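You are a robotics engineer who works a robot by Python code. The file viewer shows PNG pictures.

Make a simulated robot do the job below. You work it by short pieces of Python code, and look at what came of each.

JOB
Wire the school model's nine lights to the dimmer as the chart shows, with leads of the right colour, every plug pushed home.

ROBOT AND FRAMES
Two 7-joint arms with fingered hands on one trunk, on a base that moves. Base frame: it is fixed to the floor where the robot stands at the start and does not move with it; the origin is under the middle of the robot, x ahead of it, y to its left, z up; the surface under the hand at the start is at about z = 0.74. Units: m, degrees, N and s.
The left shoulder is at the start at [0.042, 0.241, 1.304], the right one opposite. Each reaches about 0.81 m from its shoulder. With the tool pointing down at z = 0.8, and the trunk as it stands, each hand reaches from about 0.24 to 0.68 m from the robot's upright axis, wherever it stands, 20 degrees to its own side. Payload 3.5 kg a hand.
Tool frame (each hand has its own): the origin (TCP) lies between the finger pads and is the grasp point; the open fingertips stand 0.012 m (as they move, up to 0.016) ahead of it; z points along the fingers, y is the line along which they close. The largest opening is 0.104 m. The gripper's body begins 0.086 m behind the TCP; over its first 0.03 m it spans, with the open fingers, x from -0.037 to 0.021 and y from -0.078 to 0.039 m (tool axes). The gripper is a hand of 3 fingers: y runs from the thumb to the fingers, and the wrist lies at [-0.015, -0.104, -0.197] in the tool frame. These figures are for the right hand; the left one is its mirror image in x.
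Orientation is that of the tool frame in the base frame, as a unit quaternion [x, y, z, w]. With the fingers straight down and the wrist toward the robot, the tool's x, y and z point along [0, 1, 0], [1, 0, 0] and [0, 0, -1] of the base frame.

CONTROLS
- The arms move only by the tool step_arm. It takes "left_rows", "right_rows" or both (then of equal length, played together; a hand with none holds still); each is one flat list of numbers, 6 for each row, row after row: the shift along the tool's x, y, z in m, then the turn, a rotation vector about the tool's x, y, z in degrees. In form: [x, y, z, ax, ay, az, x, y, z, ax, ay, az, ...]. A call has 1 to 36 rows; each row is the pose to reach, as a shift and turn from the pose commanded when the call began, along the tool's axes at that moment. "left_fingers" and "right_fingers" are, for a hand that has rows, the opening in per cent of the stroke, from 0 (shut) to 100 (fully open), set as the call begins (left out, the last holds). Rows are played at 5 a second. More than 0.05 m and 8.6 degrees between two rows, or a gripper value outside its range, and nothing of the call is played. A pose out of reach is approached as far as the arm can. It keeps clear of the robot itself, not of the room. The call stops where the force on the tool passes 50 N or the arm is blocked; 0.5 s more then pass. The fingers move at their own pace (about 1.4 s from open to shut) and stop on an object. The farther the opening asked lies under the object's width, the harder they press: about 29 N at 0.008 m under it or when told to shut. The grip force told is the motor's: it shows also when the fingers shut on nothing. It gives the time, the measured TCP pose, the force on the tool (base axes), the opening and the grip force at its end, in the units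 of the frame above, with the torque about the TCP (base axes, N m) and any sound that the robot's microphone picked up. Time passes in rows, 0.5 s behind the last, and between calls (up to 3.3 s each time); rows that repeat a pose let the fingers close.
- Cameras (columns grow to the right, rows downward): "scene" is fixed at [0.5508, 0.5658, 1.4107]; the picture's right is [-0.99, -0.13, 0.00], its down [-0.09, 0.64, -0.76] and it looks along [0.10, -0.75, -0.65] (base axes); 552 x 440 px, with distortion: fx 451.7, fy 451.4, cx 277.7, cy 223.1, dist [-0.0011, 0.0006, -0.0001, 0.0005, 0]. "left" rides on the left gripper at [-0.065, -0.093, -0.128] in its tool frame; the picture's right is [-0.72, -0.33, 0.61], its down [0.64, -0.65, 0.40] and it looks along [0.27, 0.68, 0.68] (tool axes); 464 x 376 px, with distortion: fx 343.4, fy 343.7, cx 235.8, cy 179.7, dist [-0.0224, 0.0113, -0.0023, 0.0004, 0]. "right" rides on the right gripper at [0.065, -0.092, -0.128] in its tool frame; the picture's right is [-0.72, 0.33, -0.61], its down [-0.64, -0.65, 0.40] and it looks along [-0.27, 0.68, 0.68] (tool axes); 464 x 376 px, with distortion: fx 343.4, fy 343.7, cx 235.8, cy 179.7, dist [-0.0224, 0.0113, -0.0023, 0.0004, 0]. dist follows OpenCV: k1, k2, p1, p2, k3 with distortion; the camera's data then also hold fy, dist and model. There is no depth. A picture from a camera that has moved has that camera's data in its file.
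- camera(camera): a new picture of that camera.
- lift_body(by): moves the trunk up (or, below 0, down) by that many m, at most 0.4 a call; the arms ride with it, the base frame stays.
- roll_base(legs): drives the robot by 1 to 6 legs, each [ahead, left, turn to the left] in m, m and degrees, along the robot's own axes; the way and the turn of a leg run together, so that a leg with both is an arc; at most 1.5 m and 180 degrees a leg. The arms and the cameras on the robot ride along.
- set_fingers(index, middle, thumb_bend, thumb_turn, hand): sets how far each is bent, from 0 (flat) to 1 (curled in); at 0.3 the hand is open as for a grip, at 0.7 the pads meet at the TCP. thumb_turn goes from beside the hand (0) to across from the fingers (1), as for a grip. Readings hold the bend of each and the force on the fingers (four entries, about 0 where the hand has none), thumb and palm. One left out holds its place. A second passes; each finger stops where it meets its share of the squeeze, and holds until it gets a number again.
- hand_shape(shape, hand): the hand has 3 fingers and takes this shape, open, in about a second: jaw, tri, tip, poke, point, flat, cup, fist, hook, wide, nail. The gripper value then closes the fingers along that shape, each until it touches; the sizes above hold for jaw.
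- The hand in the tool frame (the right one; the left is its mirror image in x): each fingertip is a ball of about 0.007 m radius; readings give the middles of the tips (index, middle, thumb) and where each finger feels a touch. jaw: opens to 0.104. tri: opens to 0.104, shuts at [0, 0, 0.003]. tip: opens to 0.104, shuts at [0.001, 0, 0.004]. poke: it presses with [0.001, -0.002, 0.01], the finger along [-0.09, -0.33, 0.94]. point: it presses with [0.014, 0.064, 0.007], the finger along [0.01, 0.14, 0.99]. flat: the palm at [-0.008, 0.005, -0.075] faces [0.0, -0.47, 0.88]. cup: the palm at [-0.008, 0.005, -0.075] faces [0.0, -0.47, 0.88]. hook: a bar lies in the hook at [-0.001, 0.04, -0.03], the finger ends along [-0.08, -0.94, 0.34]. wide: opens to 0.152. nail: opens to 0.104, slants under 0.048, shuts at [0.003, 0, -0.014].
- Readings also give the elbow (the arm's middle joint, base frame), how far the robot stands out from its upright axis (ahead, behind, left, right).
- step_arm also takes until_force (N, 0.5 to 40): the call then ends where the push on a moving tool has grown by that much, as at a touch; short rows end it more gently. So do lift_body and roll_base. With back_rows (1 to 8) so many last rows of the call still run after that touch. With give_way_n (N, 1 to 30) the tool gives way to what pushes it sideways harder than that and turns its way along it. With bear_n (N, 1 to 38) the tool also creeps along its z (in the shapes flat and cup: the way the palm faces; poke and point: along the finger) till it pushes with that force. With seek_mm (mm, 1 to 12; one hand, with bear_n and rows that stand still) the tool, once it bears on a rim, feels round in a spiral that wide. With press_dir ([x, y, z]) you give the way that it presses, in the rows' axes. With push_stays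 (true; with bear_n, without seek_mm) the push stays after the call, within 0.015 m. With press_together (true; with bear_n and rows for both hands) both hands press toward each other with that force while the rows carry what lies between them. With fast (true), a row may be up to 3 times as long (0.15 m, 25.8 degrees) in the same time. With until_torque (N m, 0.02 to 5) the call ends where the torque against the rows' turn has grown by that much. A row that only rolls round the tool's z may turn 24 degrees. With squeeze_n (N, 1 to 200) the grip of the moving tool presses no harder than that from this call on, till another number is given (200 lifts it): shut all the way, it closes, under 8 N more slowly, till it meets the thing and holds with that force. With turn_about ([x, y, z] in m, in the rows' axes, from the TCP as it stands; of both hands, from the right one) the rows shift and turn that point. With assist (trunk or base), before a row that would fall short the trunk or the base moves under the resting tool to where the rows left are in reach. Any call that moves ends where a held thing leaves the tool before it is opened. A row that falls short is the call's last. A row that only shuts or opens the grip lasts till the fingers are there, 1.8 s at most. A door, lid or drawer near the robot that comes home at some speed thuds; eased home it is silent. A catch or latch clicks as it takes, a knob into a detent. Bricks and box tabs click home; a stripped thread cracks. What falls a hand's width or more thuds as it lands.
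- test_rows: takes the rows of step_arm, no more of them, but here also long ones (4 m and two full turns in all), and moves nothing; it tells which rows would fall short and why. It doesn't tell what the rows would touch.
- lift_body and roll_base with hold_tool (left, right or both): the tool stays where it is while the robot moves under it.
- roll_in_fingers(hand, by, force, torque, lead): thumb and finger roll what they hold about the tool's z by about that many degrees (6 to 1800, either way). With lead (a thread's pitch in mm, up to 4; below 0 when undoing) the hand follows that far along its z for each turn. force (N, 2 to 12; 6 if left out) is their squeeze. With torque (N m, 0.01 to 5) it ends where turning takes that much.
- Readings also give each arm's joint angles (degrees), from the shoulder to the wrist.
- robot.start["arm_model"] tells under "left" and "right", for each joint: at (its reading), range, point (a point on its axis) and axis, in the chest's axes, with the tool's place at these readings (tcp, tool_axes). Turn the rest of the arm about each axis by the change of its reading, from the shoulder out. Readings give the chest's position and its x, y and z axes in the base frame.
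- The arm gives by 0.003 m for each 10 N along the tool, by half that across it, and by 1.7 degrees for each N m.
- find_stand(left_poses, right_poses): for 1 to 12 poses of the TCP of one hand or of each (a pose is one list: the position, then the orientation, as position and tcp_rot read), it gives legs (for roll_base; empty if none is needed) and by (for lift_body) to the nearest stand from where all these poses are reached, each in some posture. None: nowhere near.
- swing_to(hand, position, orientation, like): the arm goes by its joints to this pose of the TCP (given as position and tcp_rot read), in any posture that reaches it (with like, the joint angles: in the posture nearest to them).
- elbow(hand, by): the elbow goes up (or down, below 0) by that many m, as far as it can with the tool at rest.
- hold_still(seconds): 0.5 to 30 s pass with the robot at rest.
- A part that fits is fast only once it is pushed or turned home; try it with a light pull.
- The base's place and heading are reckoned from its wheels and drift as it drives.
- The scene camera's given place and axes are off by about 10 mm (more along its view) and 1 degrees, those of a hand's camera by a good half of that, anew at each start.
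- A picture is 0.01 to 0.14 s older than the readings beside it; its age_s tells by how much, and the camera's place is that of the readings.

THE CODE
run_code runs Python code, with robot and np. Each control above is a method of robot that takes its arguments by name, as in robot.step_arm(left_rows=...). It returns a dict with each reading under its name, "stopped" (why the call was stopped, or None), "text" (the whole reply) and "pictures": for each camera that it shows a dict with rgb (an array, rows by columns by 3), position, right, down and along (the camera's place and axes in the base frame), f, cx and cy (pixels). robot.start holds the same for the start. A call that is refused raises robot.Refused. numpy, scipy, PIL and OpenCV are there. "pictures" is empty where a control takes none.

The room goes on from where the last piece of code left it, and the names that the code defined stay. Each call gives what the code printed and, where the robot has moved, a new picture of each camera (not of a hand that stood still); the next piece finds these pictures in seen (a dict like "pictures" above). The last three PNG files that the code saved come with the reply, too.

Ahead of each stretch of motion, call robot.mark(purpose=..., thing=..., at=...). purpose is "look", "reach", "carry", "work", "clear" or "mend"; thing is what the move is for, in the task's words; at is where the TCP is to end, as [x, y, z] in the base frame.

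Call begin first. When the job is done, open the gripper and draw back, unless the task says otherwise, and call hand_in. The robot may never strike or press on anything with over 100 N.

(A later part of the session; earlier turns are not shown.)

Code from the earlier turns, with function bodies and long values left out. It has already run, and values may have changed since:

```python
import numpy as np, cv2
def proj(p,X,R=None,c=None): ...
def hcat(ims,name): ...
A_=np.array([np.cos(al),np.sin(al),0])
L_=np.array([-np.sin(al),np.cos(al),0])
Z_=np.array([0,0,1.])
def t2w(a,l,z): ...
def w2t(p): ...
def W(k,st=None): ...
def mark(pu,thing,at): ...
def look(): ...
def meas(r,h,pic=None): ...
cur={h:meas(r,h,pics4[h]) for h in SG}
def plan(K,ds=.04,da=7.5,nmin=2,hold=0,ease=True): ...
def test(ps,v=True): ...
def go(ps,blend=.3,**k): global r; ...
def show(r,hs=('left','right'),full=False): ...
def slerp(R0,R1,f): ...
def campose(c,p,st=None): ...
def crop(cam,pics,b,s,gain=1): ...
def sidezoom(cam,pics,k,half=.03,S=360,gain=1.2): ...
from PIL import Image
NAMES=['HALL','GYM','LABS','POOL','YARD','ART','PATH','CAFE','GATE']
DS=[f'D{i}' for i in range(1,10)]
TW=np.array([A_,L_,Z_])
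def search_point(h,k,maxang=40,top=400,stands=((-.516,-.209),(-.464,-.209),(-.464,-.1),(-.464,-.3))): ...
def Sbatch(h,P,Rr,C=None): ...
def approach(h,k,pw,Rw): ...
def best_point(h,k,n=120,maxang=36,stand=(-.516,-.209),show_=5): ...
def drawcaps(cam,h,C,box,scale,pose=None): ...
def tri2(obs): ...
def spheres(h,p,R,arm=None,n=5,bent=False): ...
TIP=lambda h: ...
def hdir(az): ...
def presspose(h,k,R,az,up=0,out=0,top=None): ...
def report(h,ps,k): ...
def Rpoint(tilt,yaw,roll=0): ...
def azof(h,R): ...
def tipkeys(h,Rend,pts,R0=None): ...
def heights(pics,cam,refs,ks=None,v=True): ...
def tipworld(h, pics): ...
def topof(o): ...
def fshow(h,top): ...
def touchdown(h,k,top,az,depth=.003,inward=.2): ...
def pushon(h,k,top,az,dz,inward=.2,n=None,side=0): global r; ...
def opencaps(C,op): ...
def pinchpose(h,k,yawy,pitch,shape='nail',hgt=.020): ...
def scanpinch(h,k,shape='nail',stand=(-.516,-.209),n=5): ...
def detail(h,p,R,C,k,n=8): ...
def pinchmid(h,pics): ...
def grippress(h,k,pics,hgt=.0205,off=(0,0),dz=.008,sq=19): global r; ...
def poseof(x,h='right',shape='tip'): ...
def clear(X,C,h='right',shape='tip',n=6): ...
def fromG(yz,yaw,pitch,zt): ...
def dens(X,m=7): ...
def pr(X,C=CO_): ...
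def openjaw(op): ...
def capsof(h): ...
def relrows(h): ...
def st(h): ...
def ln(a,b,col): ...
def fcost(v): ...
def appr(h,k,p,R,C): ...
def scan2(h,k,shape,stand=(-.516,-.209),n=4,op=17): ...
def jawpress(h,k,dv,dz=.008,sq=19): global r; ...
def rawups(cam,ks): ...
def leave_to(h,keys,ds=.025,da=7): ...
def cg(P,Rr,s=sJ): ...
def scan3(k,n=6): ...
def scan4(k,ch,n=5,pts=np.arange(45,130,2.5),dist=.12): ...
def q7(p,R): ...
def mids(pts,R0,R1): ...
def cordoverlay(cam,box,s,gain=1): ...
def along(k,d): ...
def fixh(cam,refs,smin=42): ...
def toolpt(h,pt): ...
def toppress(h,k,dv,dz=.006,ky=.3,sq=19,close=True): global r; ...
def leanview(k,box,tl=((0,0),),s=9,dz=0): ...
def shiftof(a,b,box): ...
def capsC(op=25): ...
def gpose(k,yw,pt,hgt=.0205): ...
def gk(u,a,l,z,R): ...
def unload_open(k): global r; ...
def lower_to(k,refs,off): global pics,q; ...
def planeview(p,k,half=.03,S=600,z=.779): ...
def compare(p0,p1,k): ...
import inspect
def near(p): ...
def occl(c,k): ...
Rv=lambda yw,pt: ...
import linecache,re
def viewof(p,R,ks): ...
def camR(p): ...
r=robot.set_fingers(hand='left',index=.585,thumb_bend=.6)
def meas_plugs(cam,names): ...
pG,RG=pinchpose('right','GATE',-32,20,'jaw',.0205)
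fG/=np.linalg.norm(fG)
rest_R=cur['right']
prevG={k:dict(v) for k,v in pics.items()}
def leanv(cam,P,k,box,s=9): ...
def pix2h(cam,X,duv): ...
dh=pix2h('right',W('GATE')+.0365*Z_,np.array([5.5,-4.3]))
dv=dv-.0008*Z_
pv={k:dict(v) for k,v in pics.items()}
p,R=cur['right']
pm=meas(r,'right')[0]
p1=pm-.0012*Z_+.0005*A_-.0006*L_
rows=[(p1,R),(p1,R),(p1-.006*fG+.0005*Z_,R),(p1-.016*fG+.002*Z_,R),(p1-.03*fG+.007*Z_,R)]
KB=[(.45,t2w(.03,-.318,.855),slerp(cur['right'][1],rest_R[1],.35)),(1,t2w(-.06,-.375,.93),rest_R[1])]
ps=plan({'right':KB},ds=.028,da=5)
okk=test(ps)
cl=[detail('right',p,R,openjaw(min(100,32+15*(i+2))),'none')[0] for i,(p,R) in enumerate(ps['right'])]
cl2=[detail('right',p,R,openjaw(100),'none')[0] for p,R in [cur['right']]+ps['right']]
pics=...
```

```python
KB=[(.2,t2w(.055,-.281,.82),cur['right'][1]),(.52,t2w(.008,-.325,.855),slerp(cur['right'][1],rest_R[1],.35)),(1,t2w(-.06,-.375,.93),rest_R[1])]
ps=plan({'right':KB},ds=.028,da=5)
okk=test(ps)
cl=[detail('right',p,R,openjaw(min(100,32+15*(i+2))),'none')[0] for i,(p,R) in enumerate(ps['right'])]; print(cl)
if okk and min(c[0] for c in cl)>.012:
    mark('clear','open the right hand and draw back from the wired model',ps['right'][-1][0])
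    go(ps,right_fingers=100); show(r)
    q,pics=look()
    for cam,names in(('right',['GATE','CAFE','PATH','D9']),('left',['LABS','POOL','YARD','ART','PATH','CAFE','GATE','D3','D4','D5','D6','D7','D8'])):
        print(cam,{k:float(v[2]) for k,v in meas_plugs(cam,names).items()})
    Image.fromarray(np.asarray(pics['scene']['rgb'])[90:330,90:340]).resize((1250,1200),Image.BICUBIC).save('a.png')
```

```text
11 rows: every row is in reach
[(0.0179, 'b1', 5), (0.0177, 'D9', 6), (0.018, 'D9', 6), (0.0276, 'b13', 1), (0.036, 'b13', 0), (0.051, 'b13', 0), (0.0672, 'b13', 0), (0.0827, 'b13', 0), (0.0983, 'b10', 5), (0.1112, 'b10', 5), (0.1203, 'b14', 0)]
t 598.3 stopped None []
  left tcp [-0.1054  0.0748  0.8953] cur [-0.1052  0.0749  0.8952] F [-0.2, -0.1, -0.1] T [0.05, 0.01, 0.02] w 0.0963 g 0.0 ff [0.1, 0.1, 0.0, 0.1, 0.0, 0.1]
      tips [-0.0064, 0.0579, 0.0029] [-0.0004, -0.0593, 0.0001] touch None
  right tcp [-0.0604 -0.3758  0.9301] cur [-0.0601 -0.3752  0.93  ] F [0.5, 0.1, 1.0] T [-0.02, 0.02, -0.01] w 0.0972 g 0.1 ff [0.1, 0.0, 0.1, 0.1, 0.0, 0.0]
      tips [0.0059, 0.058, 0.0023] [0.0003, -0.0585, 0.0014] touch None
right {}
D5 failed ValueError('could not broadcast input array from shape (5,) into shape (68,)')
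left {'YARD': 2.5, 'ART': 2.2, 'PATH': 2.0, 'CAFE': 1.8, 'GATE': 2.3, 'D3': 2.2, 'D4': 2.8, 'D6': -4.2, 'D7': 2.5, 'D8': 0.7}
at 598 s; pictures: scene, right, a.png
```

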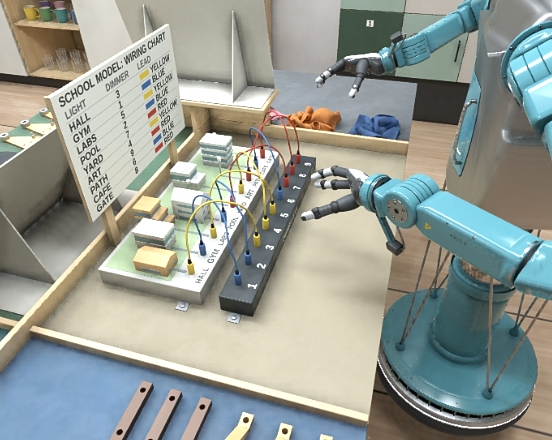

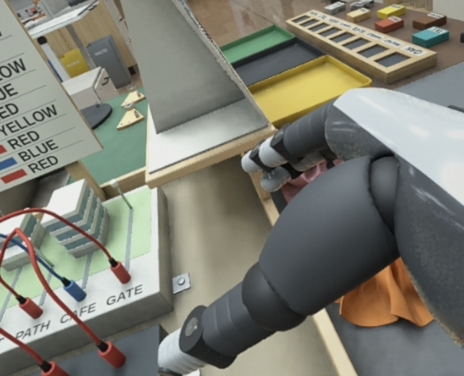

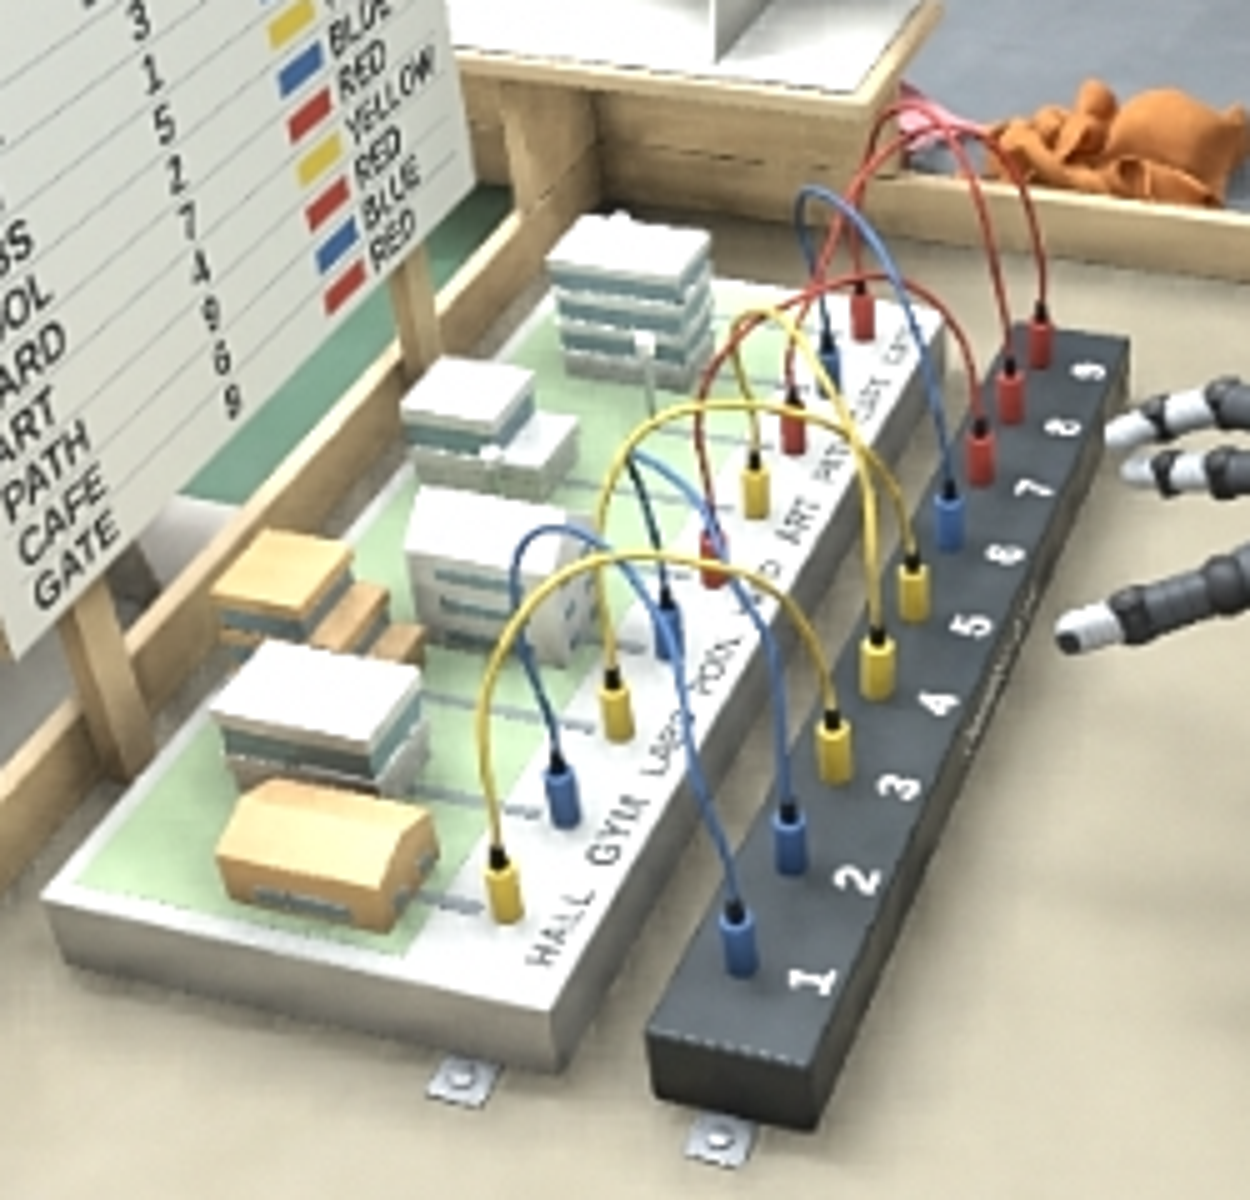

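```python
q,pics=look()
for cam in('left','right'):
    Rc,cc_=campose(cam,pics[cam]); print(cam,w2t(cc_).round(4),w2t(np.array(pics[cam]['position'])).round(4),[tuple(proj(pics[cam],W(k),Rc,cc_)[0].round()) for k in('GATE','D8','D6')])
print({k:float(v[2]) for k,v in meas_plugs('right',['GATE','CAFE','PATH','D9']).items()})
print({k:float(v[2]) for k,v in meas_plugs('left',['LABS','POOL','YARD','ART','PATH','CAFE','GATE','D3','D4','D5','D6','D7','D8']).items()})
hcat([sidezoom('left',pics,k,S=390,gain=1.3) for k in['D3','D4','D5','D6','D7','D8','D9']],'a.png')
hcat([sidezoom('left',pics,k,S=390,gain=1.2) for k in['LABS','POOL','YARD','ART','PATH','CAFE','GATE']],'b.png')
hcat([sidezoom('right',pics,k,S=480,gain=1.1) for k in['PATH','CAFE','GATE','D9']],'c.png')
```

```text
left [-0.244   0.159   0.8894] [-0.253  0.163  0.892] [(np.float64(303.0), np.float64(166.0)), (np.float64(222.0), np.float64(52.0)), (np.float64(242.0), np.float64(80.0))]
right [-0.1882 -0.3912  1.0506] [-0.1821 -0.3909  1.0498] [(np.float64(40.0), np.float64(312.0)), (np.float64(310.0), np.float64(206.0)), (np.float64(218.0), np.float64(243.0))]
{'GATE': 0.5, 'D9': 0.6}
D5 failed ValueError('could not broadcast input array from shape (5,) into shape (68,)')
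{'YARD': 2.5, 'ART': 2.3, 'PATH': 2.1, 'CAFE': 1.8, 'GATE': 2.4, 'D3': 2.3, 'D4': 3.0, 'D6': -4.1, 'D7': 2.2, 'D8': 0.7}
at 600 s; pictures: a.png, b.png, c.png
```

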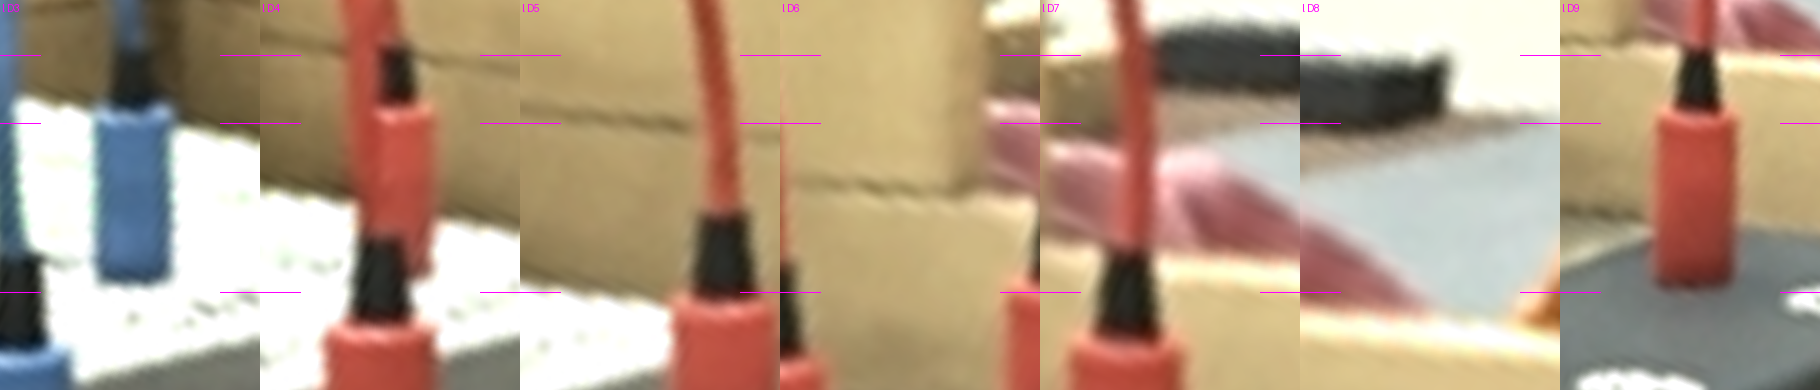

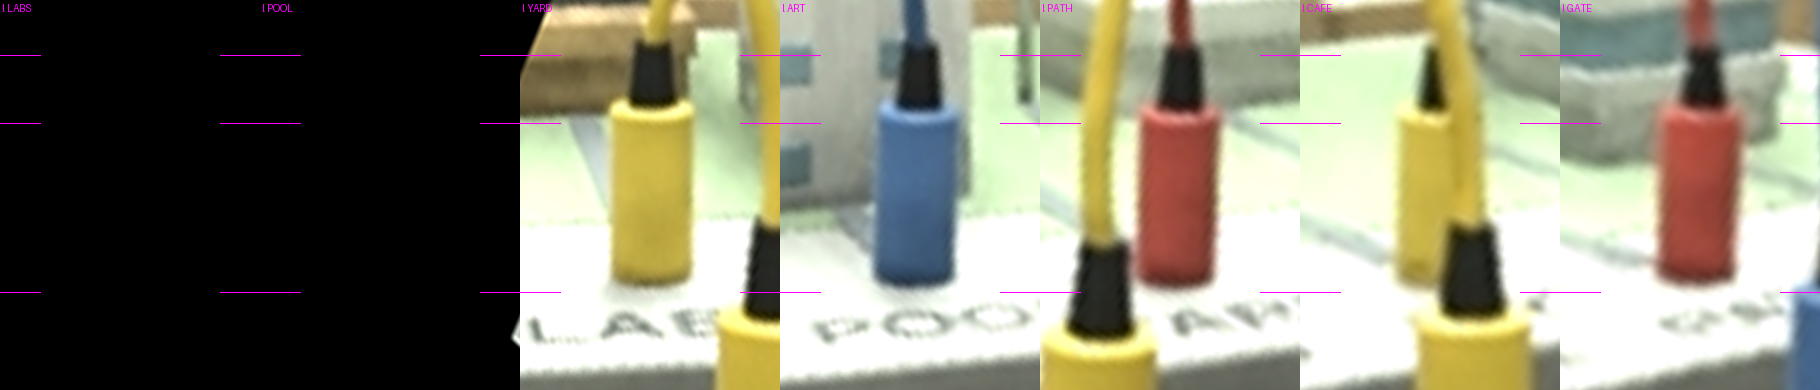

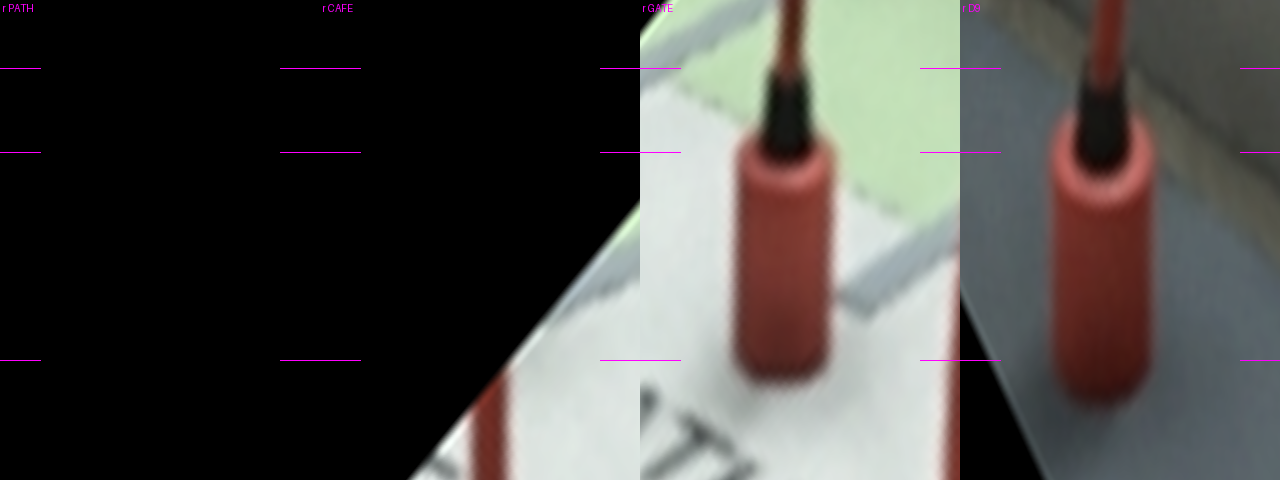

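```python
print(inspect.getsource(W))
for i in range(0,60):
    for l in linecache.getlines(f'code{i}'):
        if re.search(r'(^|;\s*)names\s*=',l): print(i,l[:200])
names=list(NAMES)
print({k:w2t(W(k)).round(3).tolist() for k in NAMES+DS})
print({k:float(v[2]) for k,v in meas_plugs('right',['GATE','CAFE','PATH','D9']).items()})
print({k:float(v[2]) for k,v in meas_plugs('left',['LABS','POOL','YARD','ART','PATH','CAFE','GATE','D3','D4','D5','D6','D7','D8']).items()})
hcat([sidezoom('left',pics,k,S=390,gain=1.3) for k in['D3','D4','D5','D6','D7','D8','D9']],'a.png')
hcat([sidezoom('left',pics,k,S=390,gain=1.2) for k in['LABS','POOL','YARD','ART','PATH','CAFE','GATE']],'b.png')
hcat([sidezoom('right',pics,k,S=480,gain=1.1) for k in['PATH','CAFE','GATE','D9']],'c.png')
```

```text
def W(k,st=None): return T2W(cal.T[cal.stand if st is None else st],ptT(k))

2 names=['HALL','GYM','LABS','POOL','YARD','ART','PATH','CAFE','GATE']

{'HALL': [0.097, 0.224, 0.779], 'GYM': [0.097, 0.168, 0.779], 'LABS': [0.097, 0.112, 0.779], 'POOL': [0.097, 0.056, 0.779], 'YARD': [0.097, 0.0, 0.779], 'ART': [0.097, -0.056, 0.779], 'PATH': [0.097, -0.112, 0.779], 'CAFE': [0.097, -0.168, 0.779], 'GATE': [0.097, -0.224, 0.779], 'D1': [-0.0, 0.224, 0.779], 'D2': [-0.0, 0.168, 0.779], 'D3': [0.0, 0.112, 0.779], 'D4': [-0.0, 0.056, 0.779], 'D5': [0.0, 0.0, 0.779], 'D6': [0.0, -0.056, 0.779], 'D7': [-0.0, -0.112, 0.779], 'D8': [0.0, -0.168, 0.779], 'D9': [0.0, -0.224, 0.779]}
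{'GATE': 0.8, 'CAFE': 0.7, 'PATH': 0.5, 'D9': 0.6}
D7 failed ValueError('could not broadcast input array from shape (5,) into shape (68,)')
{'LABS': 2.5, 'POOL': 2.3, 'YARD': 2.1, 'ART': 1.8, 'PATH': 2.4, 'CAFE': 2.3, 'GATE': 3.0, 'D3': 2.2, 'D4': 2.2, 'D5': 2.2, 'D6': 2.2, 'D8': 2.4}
at 600 s; pictures: a.png, b.png, c.png
```

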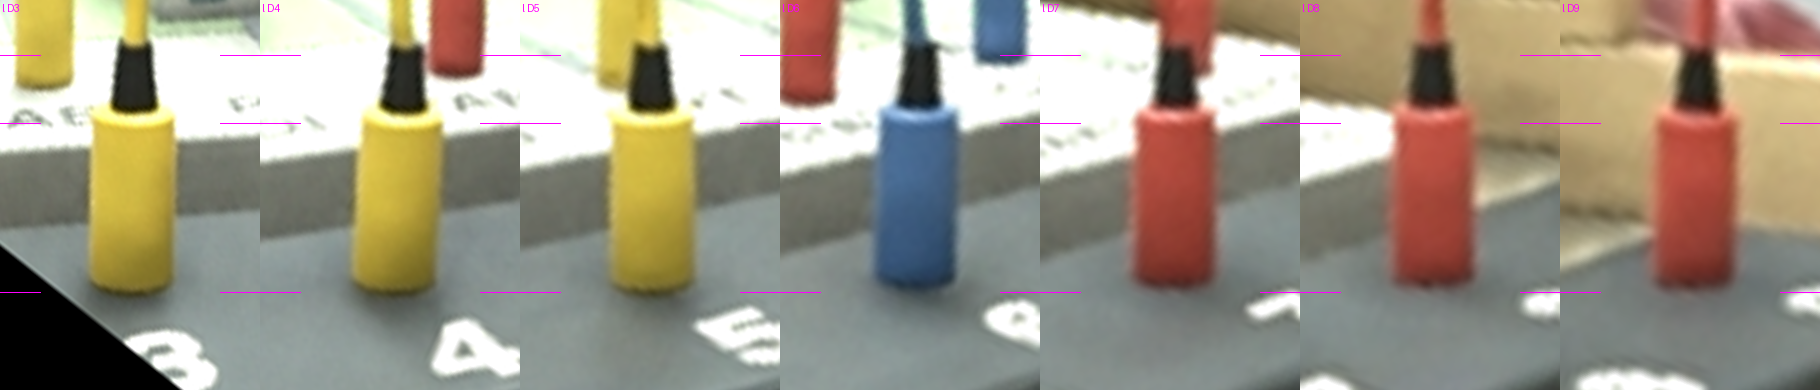

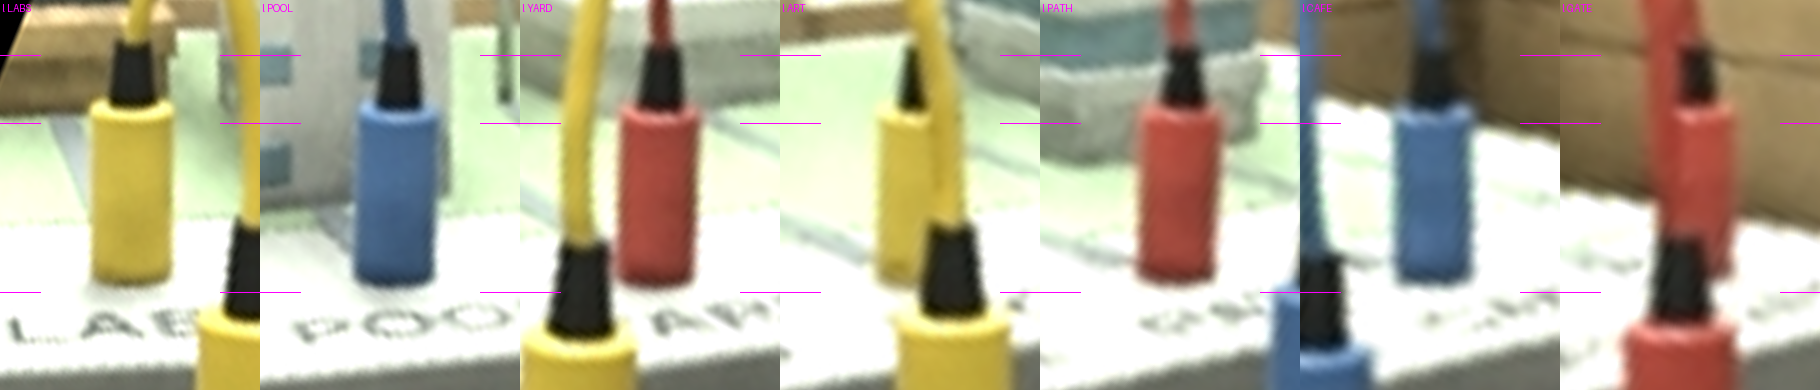

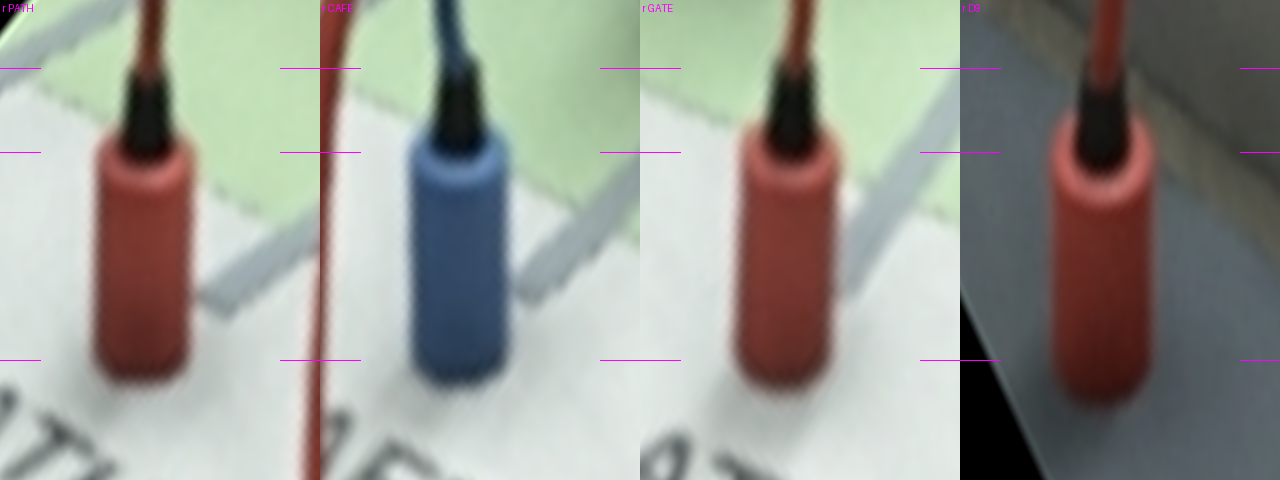

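Request:
hand_in()

```text
Handed in.
```

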